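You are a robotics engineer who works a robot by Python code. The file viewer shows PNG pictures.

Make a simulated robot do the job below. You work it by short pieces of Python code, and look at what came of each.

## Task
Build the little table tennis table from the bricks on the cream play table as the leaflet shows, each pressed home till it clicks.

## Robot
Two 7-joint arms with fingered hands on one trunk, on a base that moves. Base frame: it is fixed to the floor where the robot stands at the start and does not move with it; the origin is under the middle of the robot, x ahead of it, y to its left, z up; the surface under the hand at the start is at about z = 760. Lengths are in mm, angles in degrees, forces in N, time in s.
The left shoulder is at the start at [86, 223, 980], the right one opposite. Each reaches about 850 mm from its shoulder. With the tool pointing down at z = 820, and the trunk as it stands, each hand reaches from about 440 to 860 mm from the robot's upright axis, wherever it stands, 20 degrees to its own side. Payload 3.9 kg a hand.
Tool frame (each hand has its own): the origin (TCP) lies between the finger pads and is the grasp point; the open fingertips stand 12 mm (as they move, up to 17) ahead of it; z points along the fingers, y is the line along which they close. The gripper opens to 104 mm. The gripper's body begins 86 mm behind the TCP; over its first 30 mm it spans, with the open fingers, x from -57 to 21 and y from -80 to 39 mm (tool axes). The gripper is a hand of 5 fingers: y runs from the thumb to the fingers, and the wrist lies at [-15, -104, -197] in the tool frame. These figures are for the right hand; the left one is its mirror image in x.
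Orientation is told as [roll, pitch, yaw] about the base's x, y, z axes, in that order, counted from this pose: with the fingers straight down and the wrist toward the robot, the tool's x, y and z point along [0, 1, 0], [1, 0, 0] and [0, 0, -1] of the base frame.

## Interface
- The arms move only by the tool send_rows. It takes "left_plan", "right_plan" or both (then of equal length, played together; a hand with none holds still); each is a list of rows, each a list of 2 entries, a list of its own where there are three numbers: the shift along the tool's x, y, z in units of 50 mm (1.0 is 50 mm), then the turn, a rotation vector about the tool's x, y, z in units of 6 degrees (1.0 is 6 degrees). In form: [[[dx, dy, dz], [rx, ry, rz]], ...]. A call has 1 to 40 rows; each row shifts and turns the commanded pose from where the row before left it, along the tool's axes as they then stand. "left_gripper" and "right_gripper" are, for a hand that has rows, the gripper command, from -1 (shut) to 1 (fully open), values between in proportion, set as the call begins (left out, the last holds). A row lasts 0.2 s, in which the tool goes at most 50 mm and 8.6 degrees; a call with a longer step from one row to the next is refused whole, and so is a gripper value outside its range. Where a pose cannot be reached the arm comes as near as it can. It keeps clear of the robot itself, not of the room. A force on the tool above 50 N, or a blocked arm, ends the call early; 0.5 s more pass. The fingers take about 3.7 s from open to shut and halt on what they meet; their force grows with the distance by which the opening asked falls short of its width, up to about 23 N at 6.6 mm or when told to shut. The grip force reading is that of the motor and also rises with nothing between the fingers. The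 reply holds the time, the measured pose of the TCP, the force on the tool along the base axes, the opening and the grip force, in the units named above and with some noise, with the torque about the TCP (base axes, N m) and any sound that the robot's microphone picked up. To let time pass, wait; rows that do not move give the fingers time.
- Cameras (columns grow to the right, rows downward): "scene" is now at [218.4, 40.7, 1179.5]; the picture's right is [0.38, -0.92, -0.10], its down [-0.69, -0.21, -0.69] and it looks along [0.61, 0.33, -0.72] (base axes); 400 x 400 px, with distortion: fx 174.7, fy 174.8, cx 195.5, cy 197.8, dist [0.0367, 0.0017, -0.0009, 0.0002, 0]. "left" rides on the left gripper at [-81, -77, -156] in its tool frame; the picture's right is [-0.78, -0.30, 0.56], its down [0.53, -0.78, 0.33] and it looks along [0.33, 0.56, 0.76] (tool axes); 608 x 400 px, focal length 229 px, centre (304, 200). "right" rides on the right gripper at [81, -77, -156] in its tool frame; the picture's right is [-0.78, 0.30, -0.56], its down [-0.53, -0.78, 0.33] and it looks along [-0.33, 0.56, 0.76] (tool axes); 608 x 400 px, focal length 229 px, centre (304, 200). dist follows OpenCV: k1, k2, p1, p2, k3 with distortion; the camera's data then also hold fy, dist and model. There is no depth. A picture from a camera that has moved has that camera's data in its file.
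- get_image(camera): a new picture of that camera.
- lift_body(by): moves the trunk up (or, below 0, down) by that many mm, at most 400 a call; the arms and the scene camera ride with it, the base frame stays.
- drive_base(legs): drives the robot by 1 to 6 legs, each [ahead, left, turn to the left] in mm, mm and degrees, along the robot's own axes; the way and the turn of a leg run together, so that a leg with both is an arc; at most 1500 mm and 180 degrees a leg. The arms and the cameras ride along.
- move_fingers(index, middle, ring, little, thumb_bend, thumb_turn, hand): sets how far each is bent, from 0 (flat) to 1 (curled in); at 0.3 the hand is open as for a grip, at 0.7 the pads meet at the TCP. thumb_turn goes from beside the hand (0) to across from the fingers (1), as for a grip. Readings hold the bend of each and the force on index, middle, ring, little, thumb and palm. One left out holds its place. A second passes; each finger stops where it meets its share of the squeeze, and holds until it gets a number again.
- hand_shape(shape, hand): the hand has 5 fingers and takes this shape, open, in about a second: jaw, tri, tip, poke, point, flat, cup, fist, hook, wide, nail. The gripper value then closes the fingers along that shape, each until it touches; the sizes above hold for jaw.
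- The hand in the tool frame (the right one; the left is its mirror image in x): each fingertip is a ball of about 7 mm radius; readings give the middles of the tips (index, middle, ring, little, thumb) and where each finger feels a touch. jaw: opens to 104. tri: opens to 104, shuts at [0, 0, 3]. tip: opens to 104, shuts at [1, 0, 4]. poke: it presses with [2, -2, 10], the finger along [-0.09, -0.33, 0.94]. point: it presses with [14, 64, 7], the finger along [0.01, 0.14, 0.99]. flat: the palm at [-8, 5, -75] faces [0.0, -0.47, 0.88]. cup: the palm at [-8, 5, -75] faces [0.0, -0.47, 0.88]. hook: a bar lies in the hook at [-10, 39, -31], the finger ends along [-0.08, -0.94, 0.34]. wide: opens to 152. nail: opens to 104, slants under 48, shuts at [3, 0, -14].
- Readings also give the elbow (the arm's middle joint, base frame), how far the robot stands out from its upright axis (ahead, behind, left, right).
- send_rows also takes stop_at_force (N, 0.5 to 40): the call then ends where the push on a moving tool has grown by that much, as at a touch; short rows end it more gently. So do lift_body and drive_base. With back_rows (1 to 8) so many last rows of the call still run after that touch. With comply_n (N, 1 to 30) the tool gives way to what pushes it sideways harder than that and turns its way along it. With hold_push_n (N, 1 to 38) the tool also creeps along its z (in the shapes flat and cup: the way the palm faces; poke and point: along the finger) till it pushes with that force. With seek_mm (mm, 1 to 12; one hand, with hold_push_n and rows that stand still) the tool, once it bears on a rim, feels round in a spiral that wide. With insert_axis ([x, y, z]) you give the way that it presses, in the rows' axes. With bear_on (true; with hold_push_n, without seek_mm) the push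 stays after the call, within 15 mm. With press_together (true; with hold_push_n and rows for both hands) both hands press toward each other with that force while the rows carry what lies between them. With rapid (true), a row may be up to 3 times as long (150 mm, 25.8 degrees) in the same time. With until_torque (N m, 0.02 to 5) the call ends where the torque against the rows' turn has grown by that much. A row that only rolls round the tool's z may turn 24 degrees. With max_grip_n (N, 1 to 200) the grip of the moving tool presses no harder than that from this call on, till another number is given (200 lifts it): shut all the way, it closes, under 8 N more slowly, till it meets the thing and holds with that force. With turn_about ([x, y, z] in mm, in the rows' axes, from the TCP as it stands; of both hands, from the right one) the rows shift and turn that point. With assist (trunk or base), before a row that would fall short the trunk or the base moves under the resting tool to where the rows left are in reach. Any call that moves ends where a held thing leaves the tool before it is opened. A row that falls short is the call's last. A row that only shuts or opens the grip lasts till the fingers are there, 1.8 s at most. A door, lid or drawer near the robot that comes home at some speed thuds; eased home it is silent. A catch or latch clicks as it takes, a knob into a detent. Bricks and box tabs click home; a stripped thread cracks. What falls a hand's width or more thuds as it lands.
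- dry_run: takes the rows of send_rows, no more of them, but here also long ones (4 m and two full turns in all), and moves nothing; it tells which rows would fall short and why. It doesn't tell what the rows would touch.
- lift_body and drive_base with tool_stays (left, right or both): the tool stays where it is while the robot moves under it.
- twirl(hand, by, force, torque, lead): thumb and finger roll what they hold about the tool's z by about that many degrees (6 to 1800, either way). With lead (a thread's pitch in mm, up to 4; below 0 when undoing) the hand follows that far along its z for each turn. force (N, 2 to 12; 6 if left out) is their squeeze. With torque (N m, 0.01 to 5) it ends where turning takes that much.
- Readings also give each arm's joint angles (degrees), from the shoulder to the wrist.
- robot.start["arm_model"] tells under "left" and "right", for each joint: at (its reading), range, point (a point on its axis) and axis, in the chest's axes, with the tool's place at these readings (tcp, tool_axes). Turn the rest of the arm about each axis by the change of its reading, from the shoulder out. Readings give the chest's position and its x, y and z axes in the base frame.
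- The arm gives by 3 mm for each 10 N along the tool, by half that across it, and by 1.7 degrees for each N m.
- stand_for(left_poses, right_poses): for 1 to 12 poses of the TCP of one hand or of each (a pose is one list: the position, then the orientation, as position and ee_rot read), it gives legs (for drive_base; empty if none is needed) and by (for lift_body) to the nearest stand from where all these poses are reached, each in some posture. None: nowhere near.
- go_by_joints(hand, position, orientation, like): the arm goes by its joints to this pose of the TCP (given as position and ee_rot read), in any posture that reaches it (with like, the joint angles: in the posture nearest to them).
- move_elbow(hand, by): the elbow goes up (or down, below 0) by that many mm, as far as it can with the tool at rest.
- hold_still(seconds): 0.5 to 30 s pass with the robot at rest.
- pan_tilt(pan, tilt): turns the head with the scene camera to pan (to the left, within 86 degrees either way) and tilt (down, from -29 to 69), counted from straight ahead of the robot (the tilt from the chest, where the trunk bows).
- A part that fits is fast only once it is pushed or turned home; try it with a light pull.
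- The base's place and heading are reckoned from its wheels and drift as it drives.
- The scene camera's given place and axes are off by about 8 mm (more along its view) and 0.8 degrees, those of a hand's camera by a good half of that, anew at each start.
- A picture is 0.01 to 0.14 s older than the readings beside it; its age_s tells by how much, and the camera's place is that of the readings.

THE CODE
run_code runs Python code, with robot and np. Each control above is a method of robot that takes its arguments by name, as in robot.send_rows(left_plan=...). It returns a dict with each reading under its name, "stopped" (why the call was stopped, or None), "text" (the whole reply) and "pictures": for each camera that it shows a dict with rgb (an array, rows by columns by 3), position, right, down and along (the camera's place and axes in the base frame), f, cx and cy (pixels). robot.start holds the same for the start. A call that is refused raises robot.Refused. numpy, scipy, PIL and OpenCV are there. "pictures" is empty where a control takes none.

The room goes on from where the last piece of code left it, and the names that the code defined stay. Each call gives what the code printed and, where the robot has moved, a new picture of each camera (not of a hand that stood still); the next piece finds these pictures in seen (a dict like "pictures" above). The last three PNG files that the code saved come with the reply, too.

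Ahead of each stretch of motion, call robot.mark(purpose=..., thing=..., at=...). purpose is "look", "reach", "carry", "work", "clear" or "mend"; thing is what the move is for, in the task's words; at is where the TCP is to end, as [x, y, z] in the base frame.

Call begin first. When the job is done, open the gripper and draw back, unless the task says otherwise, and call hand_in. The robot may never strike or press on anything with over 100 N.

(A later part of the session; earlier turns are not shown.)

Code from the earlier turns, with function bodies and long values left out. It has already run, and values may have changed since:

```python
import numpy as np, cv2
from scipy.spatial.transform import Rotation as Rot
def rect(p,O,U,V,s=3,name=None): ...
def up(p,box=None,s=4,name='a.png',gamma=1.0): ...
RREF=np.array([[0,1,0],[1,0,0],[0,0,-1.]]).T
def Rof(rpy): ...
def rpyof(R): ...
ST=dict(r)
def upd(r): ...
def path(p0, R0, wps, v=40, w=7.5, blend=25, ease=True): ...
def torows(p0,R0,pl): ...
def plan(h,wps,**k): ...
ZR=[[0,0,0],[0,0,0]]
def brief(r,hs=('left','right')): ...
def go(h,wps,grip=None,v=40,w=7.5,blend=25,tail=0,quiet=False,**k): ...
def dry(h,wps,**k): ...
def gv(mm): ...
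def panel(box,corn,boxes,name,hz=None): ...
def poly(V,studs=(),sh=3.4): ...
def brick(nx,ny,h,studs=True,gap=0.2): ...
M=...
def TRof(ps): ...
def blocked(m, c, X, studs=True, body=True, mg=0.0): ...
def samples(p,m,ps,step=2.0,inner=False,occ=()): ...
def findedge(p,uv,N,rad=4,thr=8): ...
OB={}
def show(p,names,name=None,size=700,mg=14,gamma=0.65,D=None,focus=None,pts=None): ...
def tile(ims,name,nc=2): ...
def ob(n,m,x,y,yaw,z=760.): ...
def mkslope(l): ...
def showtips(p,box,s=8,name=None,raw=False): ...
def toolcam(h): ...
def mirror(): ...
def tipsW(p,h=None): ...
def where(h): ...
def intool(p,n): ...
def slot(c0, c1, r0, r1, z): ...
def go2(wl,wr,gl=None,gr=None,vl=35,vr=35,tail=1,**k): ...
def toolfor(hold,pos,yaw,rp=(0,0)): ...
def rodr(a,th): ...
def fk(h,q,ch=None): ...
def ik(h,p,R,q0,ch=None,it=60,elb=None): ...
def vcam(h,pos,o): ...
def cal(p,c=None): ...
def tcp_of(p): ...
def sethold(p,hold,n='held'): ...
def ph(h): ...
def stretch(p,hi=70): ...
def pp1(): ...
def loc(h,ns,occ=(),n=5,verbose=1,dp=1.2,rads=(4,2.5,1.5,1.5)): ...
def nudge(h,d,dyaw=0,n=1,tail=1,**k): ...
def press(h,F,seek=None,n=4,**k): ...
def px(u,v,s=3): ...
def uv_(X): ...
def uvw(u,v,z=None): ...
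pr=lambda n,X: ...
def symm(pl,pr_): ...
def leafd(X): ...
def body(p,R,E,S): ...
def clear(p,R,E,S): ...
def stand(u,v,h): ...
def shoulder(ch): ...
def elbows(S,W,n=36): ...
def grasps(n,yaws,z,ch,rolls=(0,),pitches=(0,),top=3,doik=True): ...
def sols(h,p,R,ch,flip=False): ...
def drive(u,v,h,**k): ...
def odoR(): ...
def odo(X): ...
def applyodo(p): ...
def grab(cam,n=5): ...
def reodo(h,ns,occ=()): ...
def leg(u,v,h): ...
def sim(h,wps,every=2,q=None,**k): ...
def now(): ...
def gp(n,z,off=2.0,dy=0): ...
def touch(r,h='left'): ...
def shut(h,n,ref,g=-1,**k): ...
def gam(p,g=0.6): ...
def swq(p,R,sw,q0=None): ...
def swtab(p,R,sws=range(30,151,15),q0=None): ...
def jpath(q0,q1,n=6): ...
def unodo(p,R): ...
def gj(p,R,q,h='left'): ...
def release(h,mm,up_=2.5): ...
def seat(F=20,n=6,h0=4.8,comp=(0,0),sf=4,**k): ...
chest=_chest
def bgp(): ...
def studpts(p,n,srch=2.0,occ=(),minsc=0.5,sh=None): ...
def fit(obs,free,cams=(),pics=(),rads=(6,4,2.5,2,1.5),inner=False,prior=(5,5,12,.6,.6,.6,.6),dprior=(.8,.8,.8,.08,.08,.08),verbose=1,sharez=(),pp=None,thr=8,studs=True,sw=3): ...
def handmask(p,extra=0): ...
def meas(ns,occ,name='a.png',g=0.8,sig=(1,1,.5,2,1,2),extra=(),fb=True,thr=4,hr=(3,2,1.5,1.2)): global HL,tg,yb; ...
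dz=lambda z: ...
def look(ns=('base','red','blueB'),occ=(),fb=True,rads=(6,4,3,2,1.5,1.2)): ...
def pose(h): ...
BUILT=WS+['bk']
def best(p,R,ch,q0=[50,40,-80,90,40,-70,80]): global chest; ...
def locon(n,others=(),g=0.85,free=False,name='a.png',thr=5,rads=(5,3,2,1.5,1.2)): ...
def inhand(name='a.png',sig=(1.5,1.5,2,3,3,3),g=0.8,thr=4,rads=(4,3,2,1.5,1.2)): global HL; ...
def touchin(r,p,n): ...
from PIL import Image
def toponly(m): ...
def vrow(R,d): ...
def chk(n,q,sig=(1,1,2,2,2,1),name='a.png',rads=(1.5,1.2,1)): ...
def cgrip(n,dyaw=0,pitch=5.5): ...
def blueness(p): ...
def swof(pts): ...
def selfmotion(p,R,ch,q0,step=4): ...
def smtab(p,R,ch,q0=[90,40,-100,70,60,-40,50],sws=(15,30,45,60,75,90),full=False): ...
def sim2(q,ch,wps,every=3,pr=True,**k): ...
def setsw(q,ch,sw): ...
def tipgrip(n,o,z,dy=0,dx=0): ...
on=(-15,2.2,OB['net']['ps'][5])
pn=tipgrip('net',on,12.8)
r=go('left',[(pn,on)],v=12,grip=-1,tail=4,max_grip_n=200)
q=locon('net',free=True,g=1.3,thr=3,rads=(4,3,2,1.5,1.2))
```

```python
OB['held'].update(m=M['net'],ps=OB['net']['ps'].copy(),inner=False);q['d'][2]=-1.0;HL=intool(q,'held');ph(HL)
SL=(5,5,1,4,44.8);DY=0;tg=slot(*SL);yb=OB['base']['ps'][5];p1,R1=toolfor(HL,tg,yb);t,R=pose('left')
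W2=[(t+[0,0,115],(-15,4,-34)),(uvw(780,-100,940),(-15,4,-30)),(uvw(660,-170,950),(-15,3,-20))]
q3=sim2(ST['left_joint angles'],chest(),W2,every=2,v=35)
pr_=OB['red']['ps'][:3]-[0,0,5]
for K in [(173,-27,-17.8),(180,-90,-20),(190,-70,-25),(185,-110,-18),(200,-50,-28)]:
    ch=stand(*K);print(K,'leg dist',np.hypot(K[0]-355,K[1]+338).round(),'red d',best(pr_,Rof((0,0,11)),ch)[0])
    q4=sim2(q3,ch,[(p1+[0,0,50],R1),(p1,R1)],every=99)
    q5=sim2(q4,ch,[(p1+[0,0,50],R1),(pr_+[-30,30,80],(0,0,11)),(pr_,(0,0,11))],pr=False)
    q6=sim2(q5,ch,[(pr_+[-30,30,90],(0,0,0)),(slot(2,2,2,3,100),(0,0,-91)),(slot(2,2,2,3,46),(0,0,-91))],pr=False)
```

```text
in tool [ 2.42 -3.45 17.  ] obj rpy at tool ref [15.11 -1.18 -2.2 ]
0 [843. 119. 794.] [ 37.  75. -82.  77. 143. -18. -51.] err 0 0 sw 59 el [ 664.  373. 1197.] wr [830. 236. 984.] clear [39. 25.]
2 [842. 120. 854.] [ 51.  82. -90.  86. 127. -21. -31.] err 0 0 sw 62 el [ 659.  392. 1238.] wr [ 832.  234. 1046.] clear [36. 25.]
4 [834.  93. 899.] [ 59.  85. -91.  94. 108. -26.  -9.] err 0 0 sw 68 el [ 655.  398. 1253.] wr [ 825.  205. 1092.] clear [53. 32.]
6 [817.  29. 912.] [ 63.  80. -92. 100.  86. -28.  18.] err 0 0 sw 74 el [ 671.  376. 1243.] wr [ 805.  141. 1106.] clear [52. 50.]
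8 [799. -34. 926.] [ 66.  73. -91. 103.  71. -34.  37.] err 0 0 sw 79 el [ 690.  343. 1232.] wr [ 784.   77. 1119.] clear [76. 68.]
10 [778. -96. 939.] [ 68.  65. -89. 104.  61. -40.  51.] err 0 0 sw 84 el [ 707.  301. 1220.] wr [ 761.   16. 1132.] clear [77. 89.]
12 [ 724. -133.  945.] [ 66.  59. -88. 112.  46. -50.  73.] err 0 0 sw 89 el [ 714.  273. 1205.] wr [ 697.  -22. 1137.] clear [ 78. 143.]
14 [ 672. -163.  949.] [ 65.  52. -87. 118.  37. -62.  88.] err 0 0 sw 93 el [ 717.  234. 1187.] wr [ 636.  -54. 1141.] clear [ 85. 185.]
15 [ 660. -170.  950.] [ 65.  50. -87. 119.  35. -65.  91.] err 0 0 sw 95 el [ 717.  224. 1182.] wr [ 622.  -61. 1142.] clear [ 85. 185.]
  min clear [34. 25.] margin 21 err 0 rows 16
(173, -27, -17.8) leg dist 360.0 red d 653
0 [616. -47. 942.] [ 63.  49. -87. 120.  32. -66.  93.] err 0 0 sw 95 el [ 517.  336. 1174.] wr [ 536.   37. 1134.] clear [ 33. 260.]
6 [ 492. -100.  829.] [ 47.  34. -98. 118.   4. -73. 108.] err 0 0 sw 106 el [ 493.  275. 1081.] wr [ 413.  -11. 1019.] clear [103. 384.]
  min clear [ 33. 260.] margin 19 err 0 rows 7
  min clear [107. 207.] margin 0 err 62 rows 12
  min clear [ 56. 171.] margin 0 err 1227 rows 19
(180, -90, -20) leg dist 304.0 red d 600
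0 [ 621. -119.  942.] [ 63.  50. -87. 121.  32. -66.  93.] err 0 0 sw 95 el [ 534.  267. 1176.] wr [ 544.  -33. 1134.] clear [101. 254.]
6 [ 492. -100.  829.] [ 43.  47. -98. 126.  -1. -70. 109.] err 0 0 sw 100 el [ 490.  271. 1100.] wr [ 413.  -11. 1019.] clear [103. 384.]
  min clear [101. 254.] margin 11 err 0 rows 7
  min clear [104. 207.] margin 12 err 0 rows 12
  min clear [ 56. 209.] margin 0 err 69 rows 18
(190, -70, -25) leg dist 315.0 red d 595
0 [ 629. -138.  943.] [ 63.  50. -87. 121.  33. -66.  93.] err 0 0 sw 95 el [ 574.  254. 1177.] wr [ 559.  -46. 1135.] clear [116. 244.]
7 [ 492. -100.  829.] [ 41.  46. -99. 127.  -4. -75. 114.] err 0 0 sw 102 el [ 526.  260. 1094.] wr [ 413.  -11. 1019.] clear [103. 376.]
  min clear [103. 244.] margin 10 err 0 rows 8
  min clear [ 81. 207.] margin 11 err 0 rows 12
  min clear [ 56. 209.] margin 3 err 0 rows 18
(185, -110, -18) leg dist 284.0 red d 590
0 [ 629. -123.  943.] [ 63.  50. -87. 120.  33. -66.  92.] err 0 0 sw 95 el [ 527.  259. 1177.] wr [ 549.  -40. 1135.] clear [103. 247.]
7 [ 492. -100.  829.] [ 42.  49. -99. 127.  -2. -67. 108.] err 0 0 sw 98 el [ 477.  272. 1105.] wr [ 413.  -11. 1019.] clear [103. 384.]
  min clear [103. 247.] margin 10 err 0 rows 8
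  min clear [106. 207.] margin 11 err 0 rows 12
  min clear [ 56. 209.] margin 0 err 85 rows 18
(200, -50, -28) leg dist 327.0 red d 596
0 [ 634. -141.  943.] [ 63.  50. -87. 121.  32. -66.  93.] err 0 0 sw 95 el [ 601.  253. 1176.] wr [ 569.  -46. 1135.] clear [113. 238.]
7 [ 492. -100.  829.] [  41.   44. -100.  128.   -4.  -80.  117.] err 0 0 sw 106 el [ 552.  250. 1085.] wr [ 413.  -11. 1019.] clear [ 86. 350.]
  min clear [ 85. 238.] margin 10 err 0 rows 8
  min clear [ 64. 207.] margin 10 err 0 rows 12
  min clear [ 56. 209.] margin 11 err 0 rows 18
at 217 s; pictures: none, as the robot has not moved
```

```python
robot.mark(purpose='carry',thing='white 1x4 brick (net)',at=unodo(p1,R1)[0].tolist())
r=go('left',W2,v=35);now()
if r['stopped'] is None and r['left_finger forces'][0]>10:
    r=drive(203,-55,-29);now()
    p=reodo('left',['base','b2','b1','red'],BUILT);now();im=show(p,['base','b1','b2','red'],D=p['D'])
    p=inhand(g=1.2,thr=3,name='b.png');Image.fromarray(im).save('a.png')
```

```text
t 221.2 stopped: None
left [686.2, 10.7, 948.7] [-14.7, 3.3, -20.7] F [0.0, -0.4, -0.7] T [0.03, 0.04, 0.0] gap 52.6 gf 23.1 ff [21.5, 0.0, 0.0, 0.0, 21.6, 0.0]
   tips [[0.2, 32.0, 4.0], [8.9, -3.2, -59.4], [25.4, -3.9, -65.7], [37.4, -4.9, -70.5], [-2.3, -39.6, 3.4]] 
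   q [61.6, 49.5, -82.9, 118.4, 35.1, -66.3, 87.9] elbow [628.8, 409.3, 1172.5]
  >> left_touch: [[-0.8, 29.3, 4.1], -, -, -, [-1.6, -35.4, 3.1]]
  >> left joints allow a turn about the tool's z of: [40.0, -110.0]
tcp [681.2  17.1 949. ] [-14.8   3.3 -20.3] uv [ 660. -170.  949.] elbow uv [ 715.  228. 1172.] clear [ 82. 187.] chest z 1277.6
leg [ 15.5 -95.1  13.6]
t 223.1 stopped: None
left [673.9, 29.3, 948.5] [-14.7, 3.1, -6.9] F [0.1, -0.1, 0.5] T [-0.01, -0.01, 0.0] gap 52.6 gf 22.9 ff [22.5, 0.1, 0.0, 0.1, 22.5, 0.0]
   tips [[-0.2, 33.4, 3.8], [8.9, -3.2, -59.4], [25.4, -3.9, -65.7], [37.4, -4.9, -70.5], [0.1, -39.0, 3.0]] 
   q [61.7, 49.6, -82.8, 118.6, 35.1, -66.4, 88.0] elbow [527.0, 398.9, 1174.3]
  >> left_touch: [[0.4, 29.1, 3.9], -, -, -, [0.5, -35.5, 3.4]]
base uv [210. -60.   0.] -28.9 [188.6, 4.1, 1277.2] [-392.0, 0.0]
tcp [669.9  34.  949.2] [-14.7   3.3  -6.6] uv [ 654. -151.  949.] elbow uv [ 614.  245. 1174.] clear [105. 217.] chest z 1277.2
l base 146 0.09 1.00; l base* 16 0.13 0.94; l b2 88 0.12 0.73; l b2* 3 0.21 1.00; l b1 3 1.41 0.33; l red 21 0.57 0.19
pic left [ 2.89 -1.62 -1.18 -0.15  0.2  -0.28] sd [0.34 0.34 0.19 0.05 0.05 0.03]
ODO [ 0.74  3.98 -0.05]
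tcp [672.3  31.5 947.7] [-14.9   3.5  -6.9] uv [ 655. -154.  948.] elbow uv [ 618.  243. 1174.] clear [102. 215.] chest z 1277.2
l held 62 0.06 0.95; l held* 3 0.28 0.67
held [667.06  31.32 932.76   1.03   2.83  -7.63] sd [0.78 0.12 1.21 0.46 1.   0.23]
in tool [ 3.1  -4.28 14.97] obj rpy at tool ref [15.97 -0.48 -0.91]
at 223 s; pictures: scene, right, left, b.png, a.png
```

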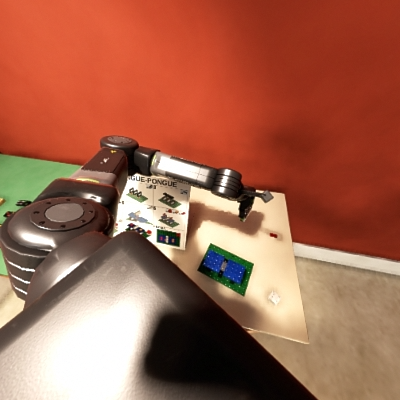

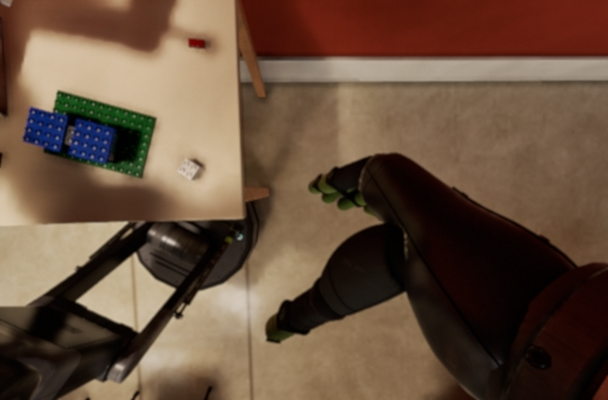

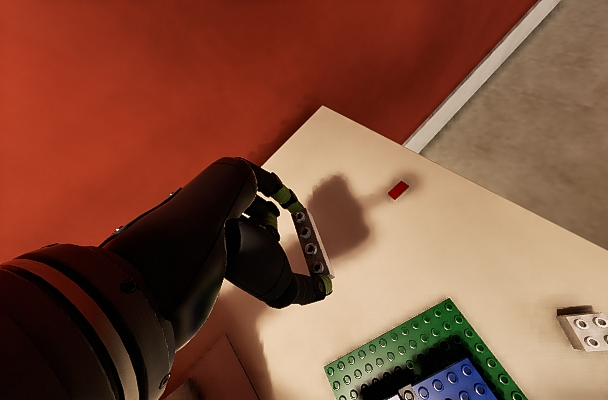

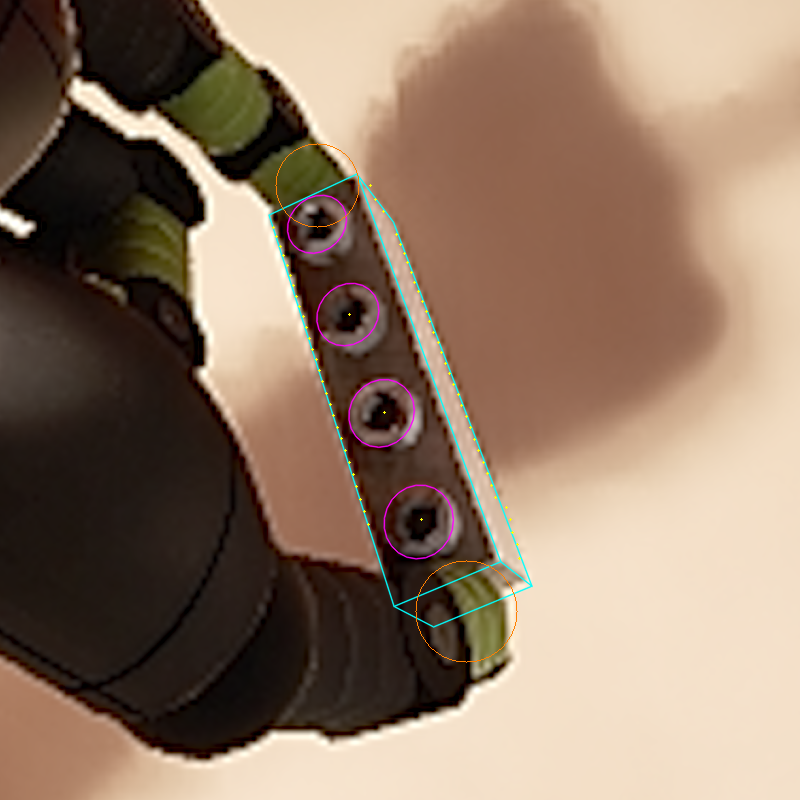

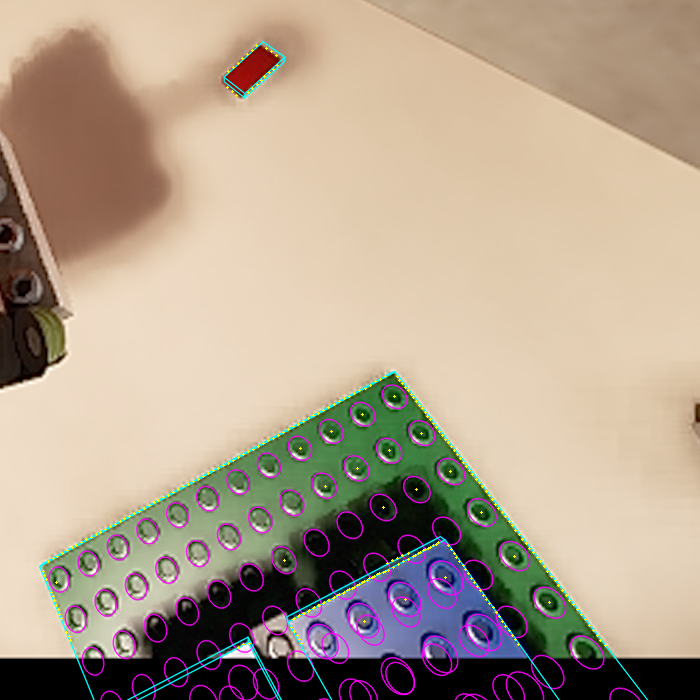

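```python
HL=(np.array([3.7,-3.7,16.3]),RREF.T@Rot.from_euler('xyz',[15.6,-1.0,-0.9],degrees=True).as_matrix())
tg=slot(*SL);p1,R1=toolfor(HL,tg+[0,0,20],yb);W=[(p1+[15,0,35],R1),(p1,R1)]
sim2(ST['left_joint angles'],chest(),W,pr=False)
r=go('left',W,v=35,tail=1);now();OB['held']['inner']=True
p=meas(['base','b2','b1'],BUILT,g=1.0,sig=(1,1,.5,2,1,2))
```

```text
min clear [ 76. 229.] margin 8 err 0 rows 7
t 226.0 stopped: None
left [501.3, 32.9, 851.8] [-15.5, 0.9, -0.1] F [0.4, 0.1, -1.2] T [-0.01, -0.01, 0.01] gap 52.6 gf 22.9 ff [22.0, 0.0, 0.0, 0.0, 22.0, 0.0]
   tips [[-0.2, 33.4, 3.8], [8.9, -3.2, -59.4], [25.4, -3.9, -65.7], [37.4, -4.9, -70.5], [-1.4, -38.7, 3.3]] 
   q [37.3, 45.2, -96.3, 132.4, -6.3, -83.0, 114.4] elbow [467.2, 394.0, 1081.1]
  >> left_touch: [[0.5, 29.0, 3.6], -, -, -, [-1.3, -34.4, 3.0]]
  >> left joints allow a turn about the tool's z of: [350.0, -70.0]
tcp [501.8  37.8 850.3] [-15.5   0.9  -0.2] uv [ 493. -101.  850.] elbow uv [ 559.  255. 1081.] clear [ 78. 343.] chest z 1277.1
l base 141 0.12 0.94; l base* 17 0.13 0.97; l b2 114 0.26 0.91; l b2* 15 0.16 0.90; l b1 1 0.12 1.00
base [513.79  28.59 760.96   0.     0.    -0.6 ] sd [2.01 2.02 0.15]
pic left [ 0.3   0.15  0.99 -0.12  0.12  0.  ] sd [2.   2.   0.14 0.04 0.04 0.15]
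l held 93 0.09 0.91; l held* 3 0.51 0.50
held [498.43  35.84 834.11  -1.66  -0.03   0.24] sd [0.37 0.08 0.42 0.24 0.69 0.15]
in tool [ 2.88 -2.96 16.82] obj rpy at tool ref [13.91 -1.12  0.13]
ERR [ 0.55 -0.91 21.95 -1.66 -0.03  0.83]
at 226 s; pictures: scene, left, a.png
```

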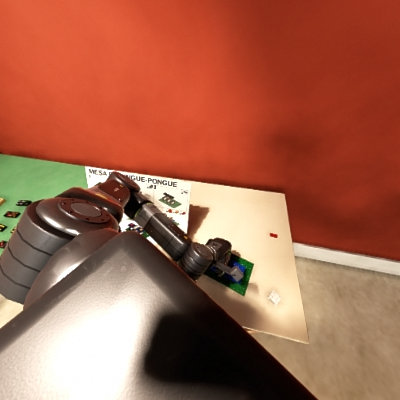

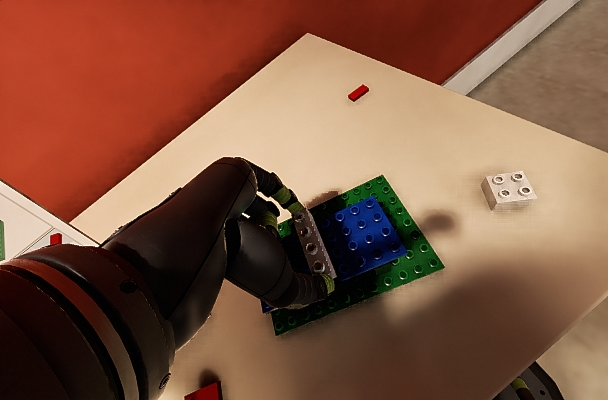

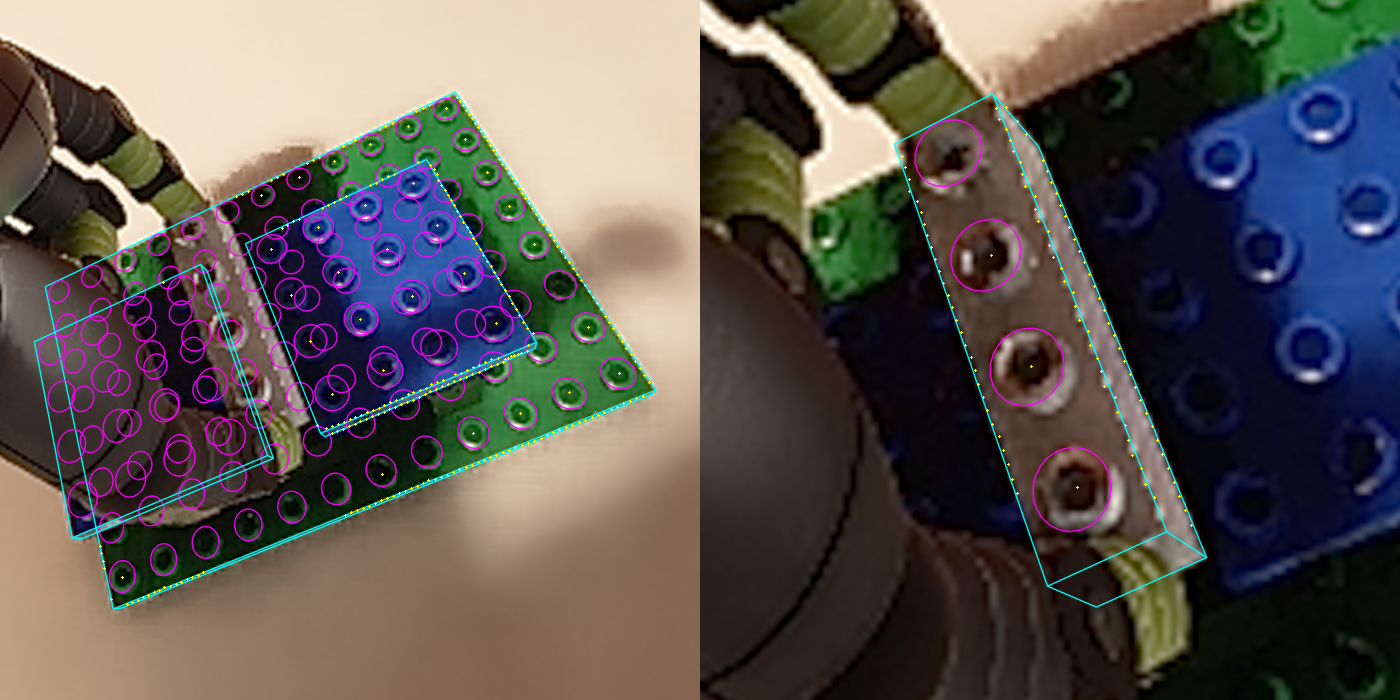

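```python
p1,R1=toolfor(HL,tg+[0,0,8.5],yb)
r=go('left',[(p1,R1)],v=6,tail=1,quiet=True);print(r['left_ft_force'],r['left_finger forces'])
p=meas(['base','b2'],BUILT,g=1.0,sig=(1,1,.3,2,1,2))
```

```text
[0.6, -0.2, -0.2] [22.1, 0.0, 0.0, 0.0, 22.1, 0.0]
l base 145 0.09 0.85; l base* 18 0.11 0.94; l b2 120 0.20 0.95; l b2* 16 0.15 0.97
base [514.5   28.51 760.96   0.     0.    -0.52] sd [2.01 2.02 0.15]
pic left [ 0.32  0.16  1.57 -0.11  0.16  0.  ] sd [2.   2.   0.13 0.04 0.04 0.15]
l held 93 0.10 0.87; l held* 2 0.45 0.75
held [499.05  37.59 820.27  -0.49  -0.44  -0.38] sd [0.35 0.07 0.28 0.24 0.78 0.18]
in tool [ 3.02 -3.31 17.01] obj rpy at tool ref [13.72 -1.45 -0.14]
ERR [ 0.48  0.94  8.11 -0.49 -0.44  0.14]
at 227 s; pictures: scene, left, a.png
```

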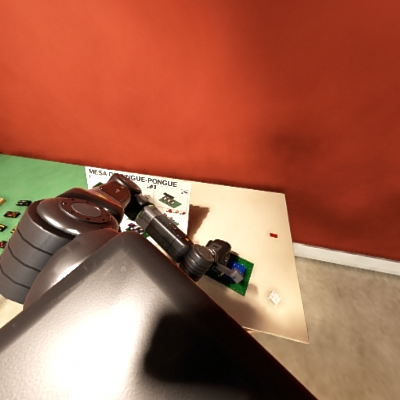

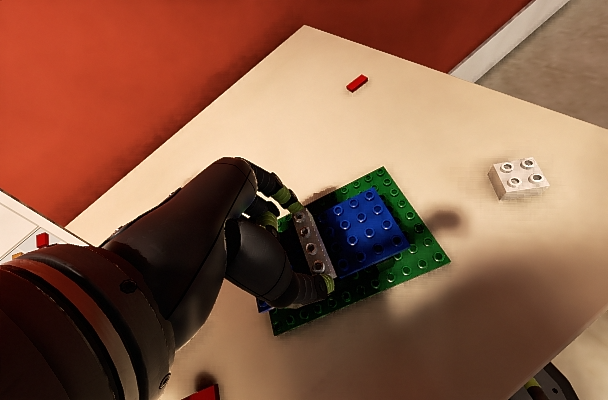

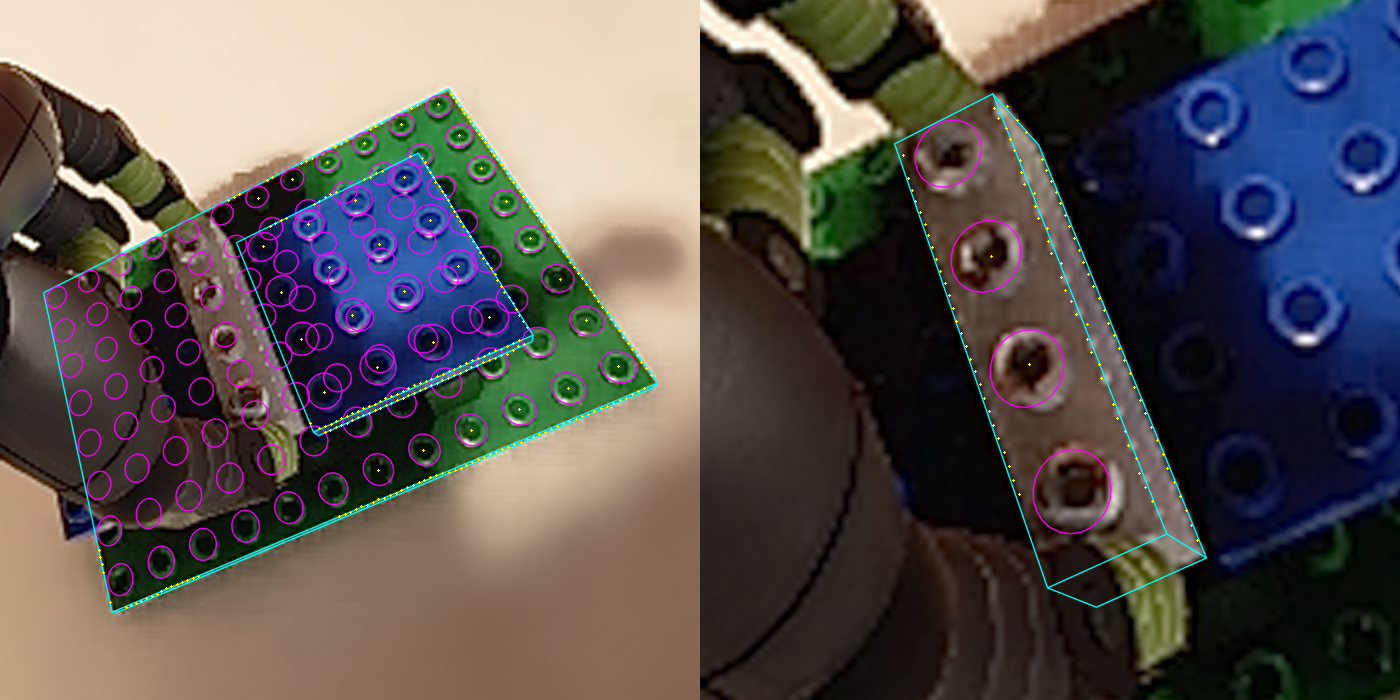

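```python
p1,R1=toolfor(HL,tg+[0,0,7.2],yb);t,R=pose('left');d=tg+[0,0,7.4]-OB['held']['ps'][:3]
r=upd(robot.send_rows(left_plan=[vrow(R,d),vrow(R,[0,0,-0.5]),vrow(R,[0,0,-1]),vrow(R,[0,0,-1.2])],stop_at_force=4));print(r['stopped'],r['left_position'],r['left_ft_force'])
p=meas(['base','b2'],BUILT,g=1.0,sig=(1,1,.3,2,1,2))
```

```text
None [502.1, 33.3, 832.6] [-0.1, -0.8, 0.3]
l base 144 0.11 0.81; l base* 18 0.13 0.94; l b2 152 0.25 0.87; l b2* 16 0.10 0.97
base [514.48  29.12 760.96   0.     0.    -0.39] sd [2.01 2.02 0.15]
pic left [ 0.33  0.21  1.17 -0.02  0.11  0.  ] sd [2.   2.   0.12 0.04 0.04 0.15]
l held 93 0.17 0.84; l held* 2 0.33 0.75
held [498.78  37.19 816.51   0.78  -0.72  -0.8 ] sd [0.29 0.07 0.28 0.25 0.58 0.16]
in tool [ 3.42 -2.9  16.64] obj rpy at tool ref [14.94 -1.7  -0.77]
ERR [ 0.25 -0.04  4.35  0.78 -0.72 -0.42]
at 229 s; pictures: scene, left, a.png
```

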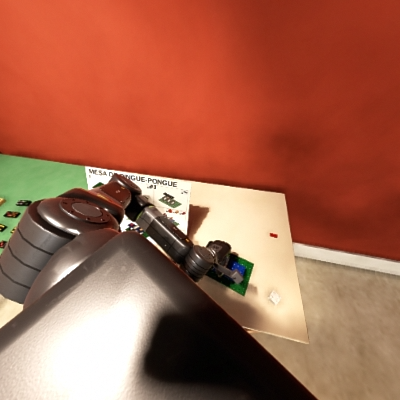

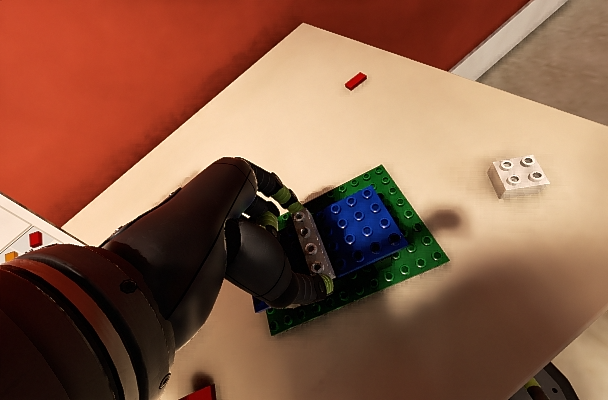

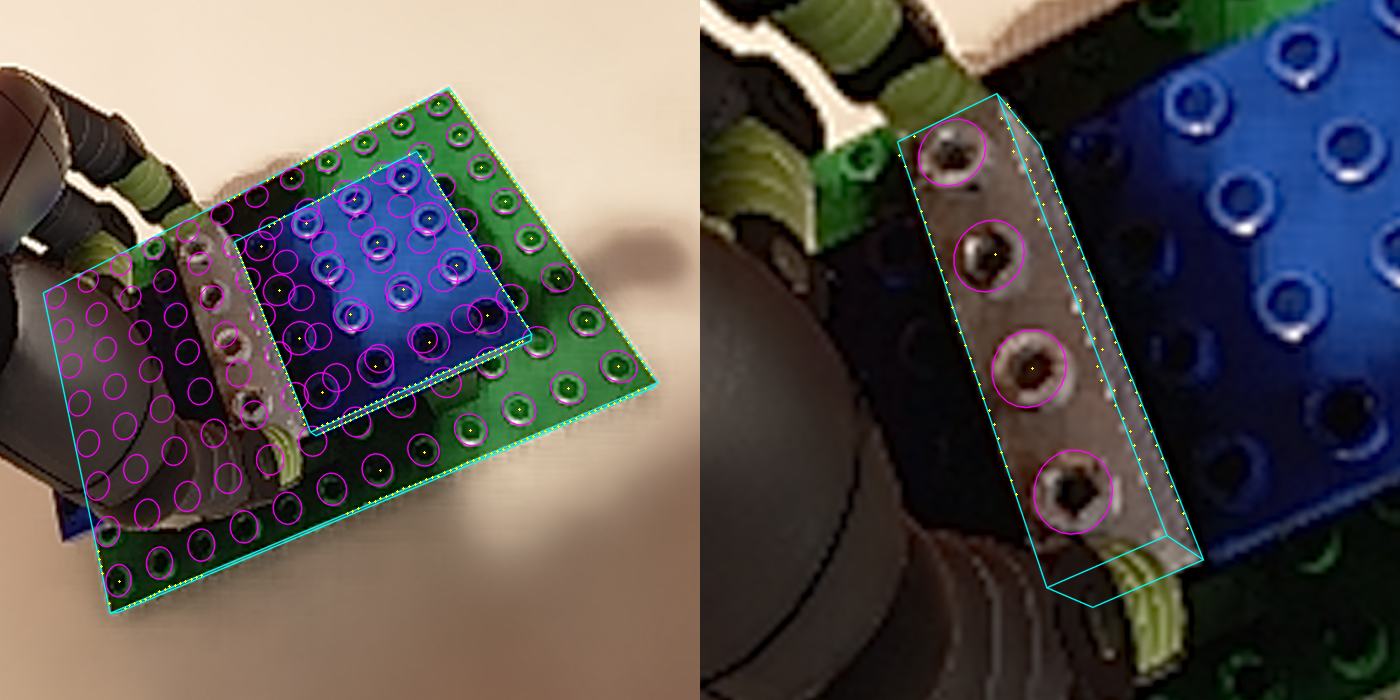

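```python
t,R=pose('left');robot.mark(purpose='work',thing='white 1x4 brick (net)',at=unodo(t-[0,0,4.4],R)[0].tolist())
r=press('left',17,n=6,insert_axis=(R.T@[0,0,-1]).tolist())
p=meas(['base','b2'],BUILT,g=1.0,sig=(1,1,1,3,2,2))
```

```text
t 230.0 stopped: None
left [502.2, 33.4, 828.5] [-14.4, 0.7, -0.7] F [0.6, 1.8, 16.2] T [-0.02, 0.09, -0.04] gap 52.7 gf 23.0 ff [23.6, 0.1, 0.0, 0.1, 23.0, 0.0]
   tips [[-0.7, 31.7, 4.7], [8.9, -3.2, -59.4], [25.4, -3.9, -65.7], [37.4, -4.9, -70.5], [0.8, -38.4, 2.6]] 
   q [35.6, 44.0, -96.6, 128.2, -7.8, -80.8, 114.1] elbow [465.0, 392.2, 1072.2]
  >> left_mean force: [-0.19, 2.26, 12.01]
  >> left_touch: [[0.1, 28.9, 4.1], -, -, -, [-0.4, -35.1, 3.3]]
  >> right_mean force: [0.1, -0.2, -0.03]
  >> left joints allow a turn about the tool's z of: [340.0, -70.0]
  >> heard: click
l base 146 0.11 0.78; l base* 19 0.06 1.00; l b2 156 0.17 0.96; l b2* 15 0.10 0.93
base [514.46  28.85 760.96   0.     0.    -0.64] sd [2.01 2.02 0.15]
pic left [ 0.29  0.21  1.   -0.08  0.07  0.  ] sd [2.   2.   0.11 0.04 0.04 0.15]
l held 91 0.11 0.87; l held* 3 0.16 1.00
held [498.4   37.44 812.03   1.22  -0.3   -0.69] sd [0.6  0.12 0.65 0.23 1.05 0.23]
in tool [ 3.83 -3.21 15.39] obj rpy at tool ref [15.72 -1.12 -0.34]
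ERR [-0.15  0.42 -0.13  1.22 -0.3  -0.05]
at 230 s; pictures: scene, left, a.png
```

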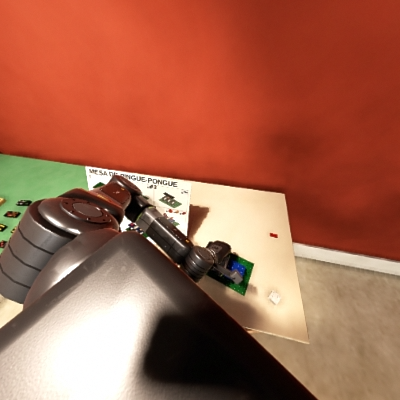

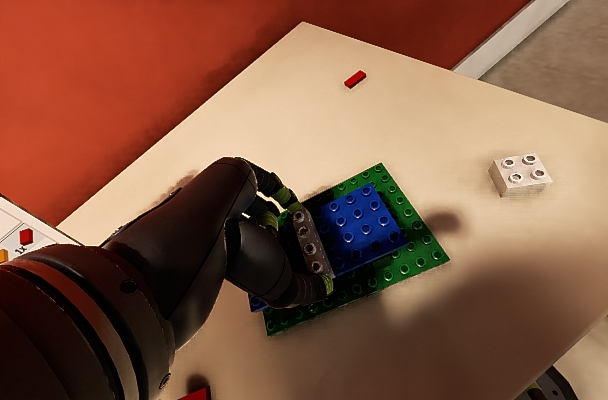

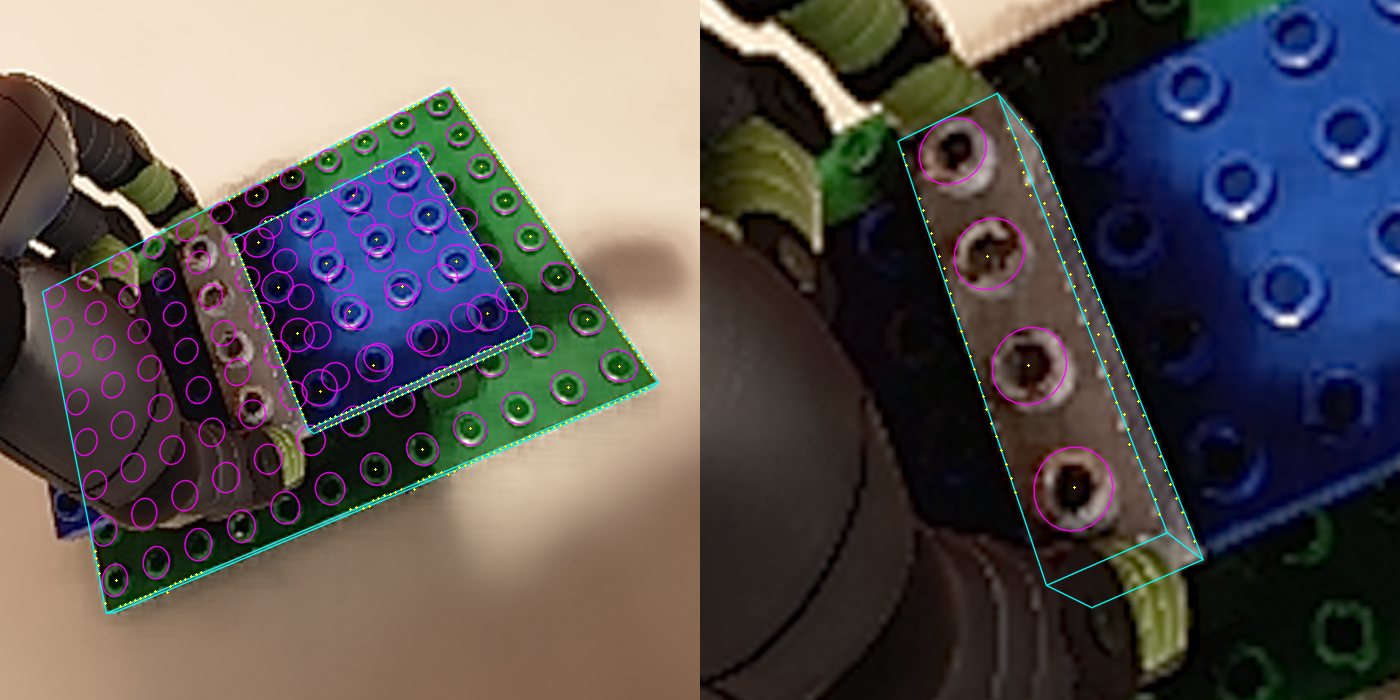

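```python
OB['nt']=dict(m=M['net'],ps=np.r_[slot(*SL),0,0,OB['base']['ps'][5]],slot=SL);BUILT.append('nt')
t,R=pose('left');robot.mark(purpose='clear',thing='white 1x4 brick (net)',at=unodo(t+[30,-25,60],R)[0].tolist())
r=release('left',82,up_=3.5)
r=go('left',[(t+[0,0,40],None),(t+[35,-25,65],(-8,0,2))],quiet=True);now()
q=look(['base','b2','b1','nt'],occ=BUILT,rads=(5,3,2,1.5,1.2));im=show(q,['b1','b2','nt'],'b.png',D=q['D'],focus=['base'])
orr=(0,-2,OB['red']['ps'][5]+90);pr_=OB['red']['ps'][:3]+[0,0,10]-Rof(orr)@[-2,0,-14]
robot.mark(purpose='reach',thing='red 1x2 tile',at=unodo(pr_,R)[0].tolist())
r=upd(robot.hand_shape(shape='nail',hand='left'))
W=[(pr_+[-25,18,75],orr),(pr_+[0,0,22],orr)];sim2(ST['left_joint angles'],chest(),W,pr=False)
r=go('left',W,grip=gv(24),v=25,tail=1)
q=locon('red',free=True,rads=(6,4,3,2,1.5,1.2))
```

```text
released gap 82.4 [0.0, 0.0, 0.0, 0.0, 0.0, 0.0] [0.2, 0.6, -0.4] None []
tcp [535.7  10.3 891.4] [-7.6  0.   1.9] uv [ 518. -137.  891.] elbow uv [ 581.  192. 1075.] clear [ 57. 321.] chest z 1278.6
l base 178 0.11 0.90; l base* 31 0.13 0.98; l b2 138 0.37 0.65; l b2* 13 0.26 0.81; l b1 60 0.15 0.85; l b1* 6 0.27 0.75; l nt 19 0.35 0.58; l nt* 1 0.46 0.50
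base [514.29  27.36 760.96   0.     0.    -0.57] sd [2.02 2.02 0.15]
pic left [ 0.39  0.24  1.36 -0.27 -0.05  0.  ] sd [2.   2.   0.13 0.05 0.04 0.15]
  min clear [ 56. 209.] margin 16 err 0 rows 9
t 237.3 stopped: None
left [737.4, -112.7, 779.0] [0.3, -2.0, 11.2] F [-0.2, 0.1, 0.0] T [-0.01, 0.01, -0.03] gap 24.4 gf 0.0 ff [0.0, 0.0, 0.1, 0.0, 0.0, 0.0]
   tips [[-1.6, 19.5, -14.2], [9.3, -4.3, -47.2], [24.9, -7.0, -54.6], [36.5, -9.7, -61.6], [-2.0, -19.8, -15.2]] 
   q [50.7, 2.2, -84.0, 58.3, 12.9, -73.3, 95.6] elbow [522.4, 150.5, 1070.9]
  >> left joints allow a turn about the tool's z of: [70.0, -30.0]
l red 30 0.12 0.90
red [ 739.51 -111.57  760.96    0.      0.    -78.41] sd [2.59 2.58 0.66]
pic left [ 0.03  0.01 -0.17 -0.    0.    0.  ] sd [2.5  2.5  0.86 0.1  0.1  0.25]
tips in part frame [[-0.7, 17.1, 32.7], [-0.5, -22.2, 32.4]]
at 237 s; pictures: scene, left, b.png, a.png
```

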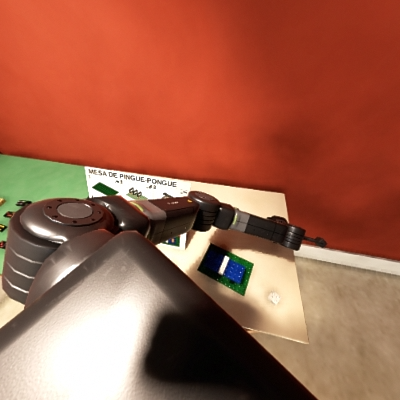

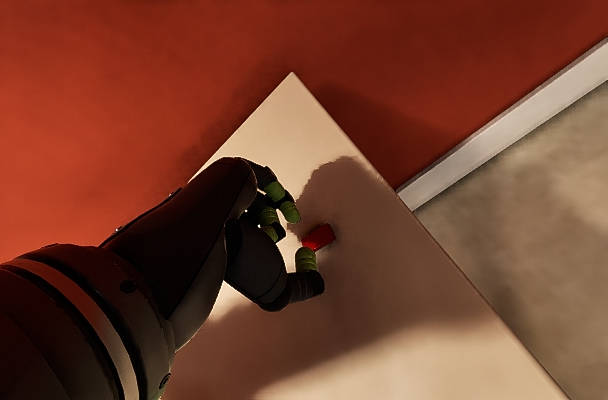

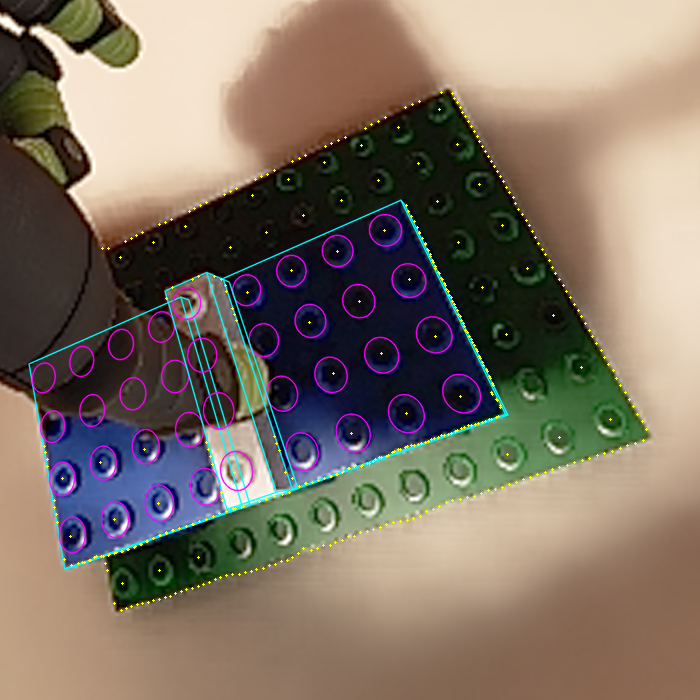

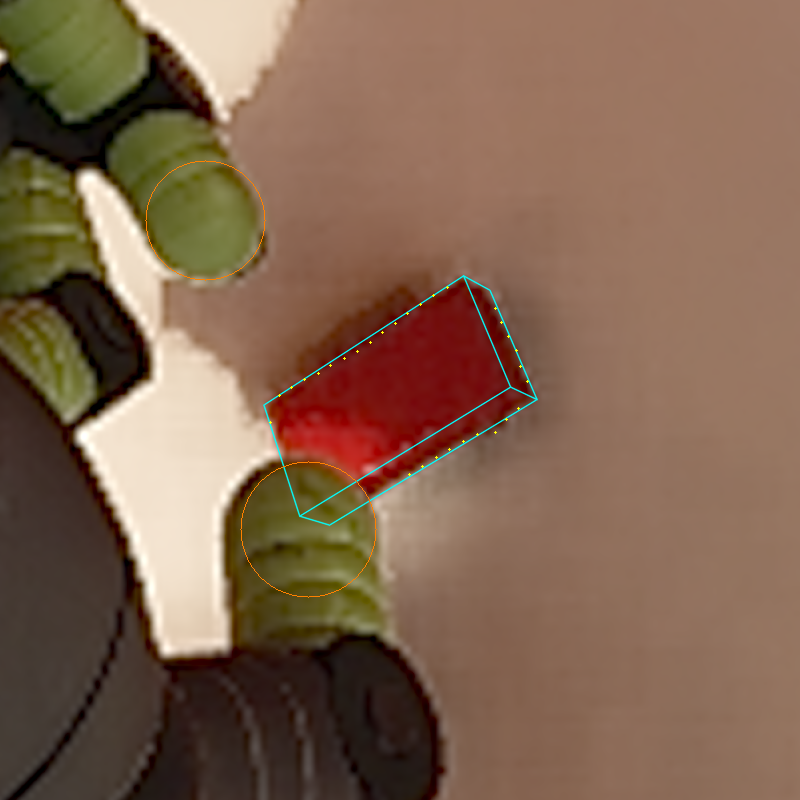

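```python
orr=(0,-2,OB['red']['ps'][5]+90);pr_=tipgrip('red',orr,10.2,dx=-0.5)
r=go('left',[(pr_+[0,0,3],orr)],v=10,grip=gv(20),quiet=True)
q=locon('red',free=True,name=None);pr_=tipgrip('red',orr,10.2,dx=-0.5)
r=go('left',[(pr_,orr),(pr_-[0,0,3],orr)],v=1.5,blend=0,stop_at_force=2.5);
q=locon('red',free=True);print(touchin(r,q,'red'))
```

```text
l red 29 0.11 0.97
red [ 738.68 -111.18  760.96    0.      0.    -78.55] sd [2.57 2.56 0.82]
pic left [ 0.03  0.01 -0.39 -0.    0.01  0.  ] sd [2.5  2.5  0.66 0.1  0.1  0.25]
tips in part frame [[0.2, 18.4, 9.5], [-1.8, -17.4, 11.3]]
t 239.7 stopped: None
left [739.4, -111.9, 755.4] [-0.1, -2.1, 11.7] F [-0.9, 0.3, -0.5] T [-0.02, 0.02, 0.01] gap 19.5 gf 0.0 ff [0.0, 0.0, 0.0, 0.0, 0.0, 0.0]
   tips [[-3.0, 17.7, -11.9], [9.3, -4.3, -47.2], [24.9, -7.0, -54.6], [35.5, -7.5, -61.8], [-1.1, -18.0, -14.8]] 
   q [49.9, 0.2, -85.8, 52.5, 12.6, -69.0, 97.5] elbow [517.4, 139.2, 1066.8]
  >> left joints allow a turn about the tool's z of: [70.0, -30.0]
l red 28 0.07 0.93
red [ 738.85 -112.06  760.96    0.      0.    -78.22] sd [2.58 2.57 0.72]
pic left [ 0.01  0.01 -0.49 -0.01  0.01  0.  ] sd [2.5  2.5  0.69 0.1  0.1  0.25]
tips in part frame [[-0.1, 17.6, 6.4], [-2.1, -18.2, 8.1]]
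[]
at 240 s; pictures: scene, left, a.png
```

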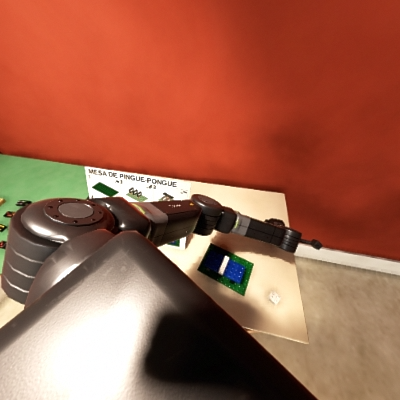

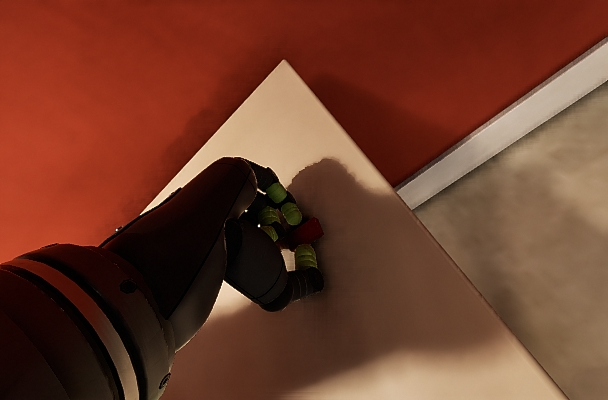

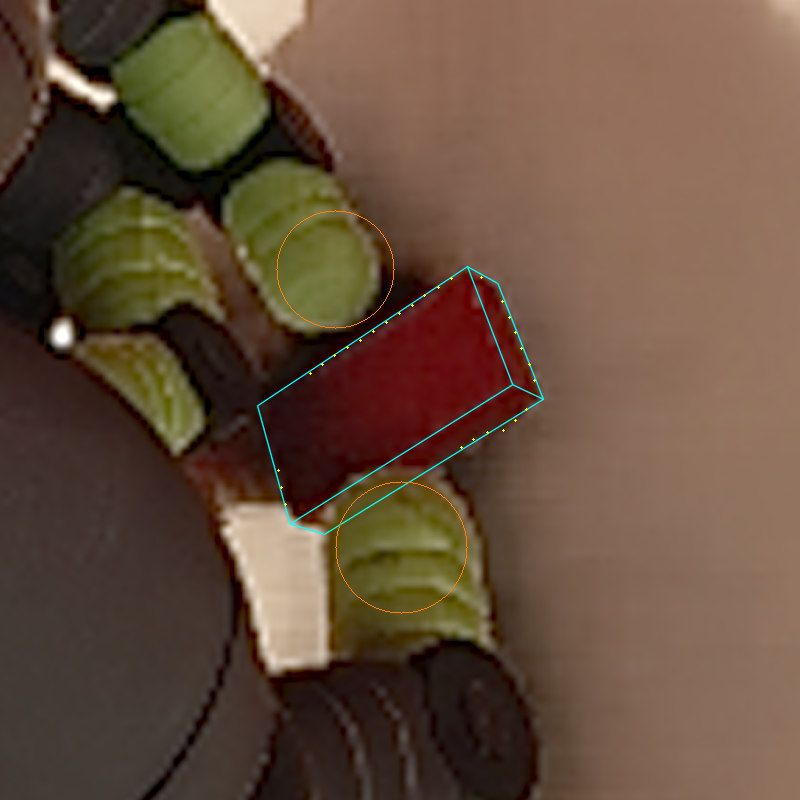

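```python
r=upd(robot.send_rows(left_plan=[ZR],left_gripper=-1,max_grip_n=10));brief(r,['left'])
q=locon('red',free=True);print(touchin(r,q,'red'))
OB['held'].update(m=M['tile'],ps=OB['red']['ps'].copy(),inner=False);HL=intool(q,'held');ph(HL)
```

```text
t 241.1 stopped: None
left [739.4, -111.9, 758.0] [-0.1, -2.1, 11.7] F [-0.2, 1.4, 2.3] T [0.02, 0.0, 0.05] gap 9.6 gf 10.2 ff [8.4, 0.0, 0.0, 0.0, 8.1, 0.1]
   tips [[-3.4, 12.2, -12.9], [8.5, -3.7, -53.4], [25.1, -6.4, -60.9], [35.9, -7.9, -66.9], [-3.1, -14.0, -15.3]] 
   q [49.9, 0.3, -85.7, 52.5, 12.7, -69.1, 97.4] elbow [518.2, 140.6, 1067.0]
  >> left_mean force: [-0.18, 0.12, 0.89]
  >> left_touch: [[0.7, 7.0, -8.3], -, -, -, [2.0, -8.4, -7.2]]
  >> right_mean force: [0.06, -0.01, 0.03]
  >> left joints allow a turn about the tool's z of: [70.0, -30.0]
l red 25 0.18 0.92
red [ 736.81 -112.97  760.96    0.      0.    -79.38] sd [2.59 2.58 1.08]
pic left [ 0.03  0.02 -0.45 -0.01  0.01  0.  ] sd [2.5  2.5  0.79 0.1  0.1  0.25]
tips in part frame [[-0.3, 14.0, 8.0], [-0.1, -12.2, 9.5]]
[[-4.2, 8.9, 3.2], None, None, None, [-5.2, -6.5, 1.5]]
in tool [-3.37 -2.09 -5.43] obj rpy at tool ref [ -1.99   0.12 -91.1 ]
at 241 s; pictures: scene, left, a.png
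```

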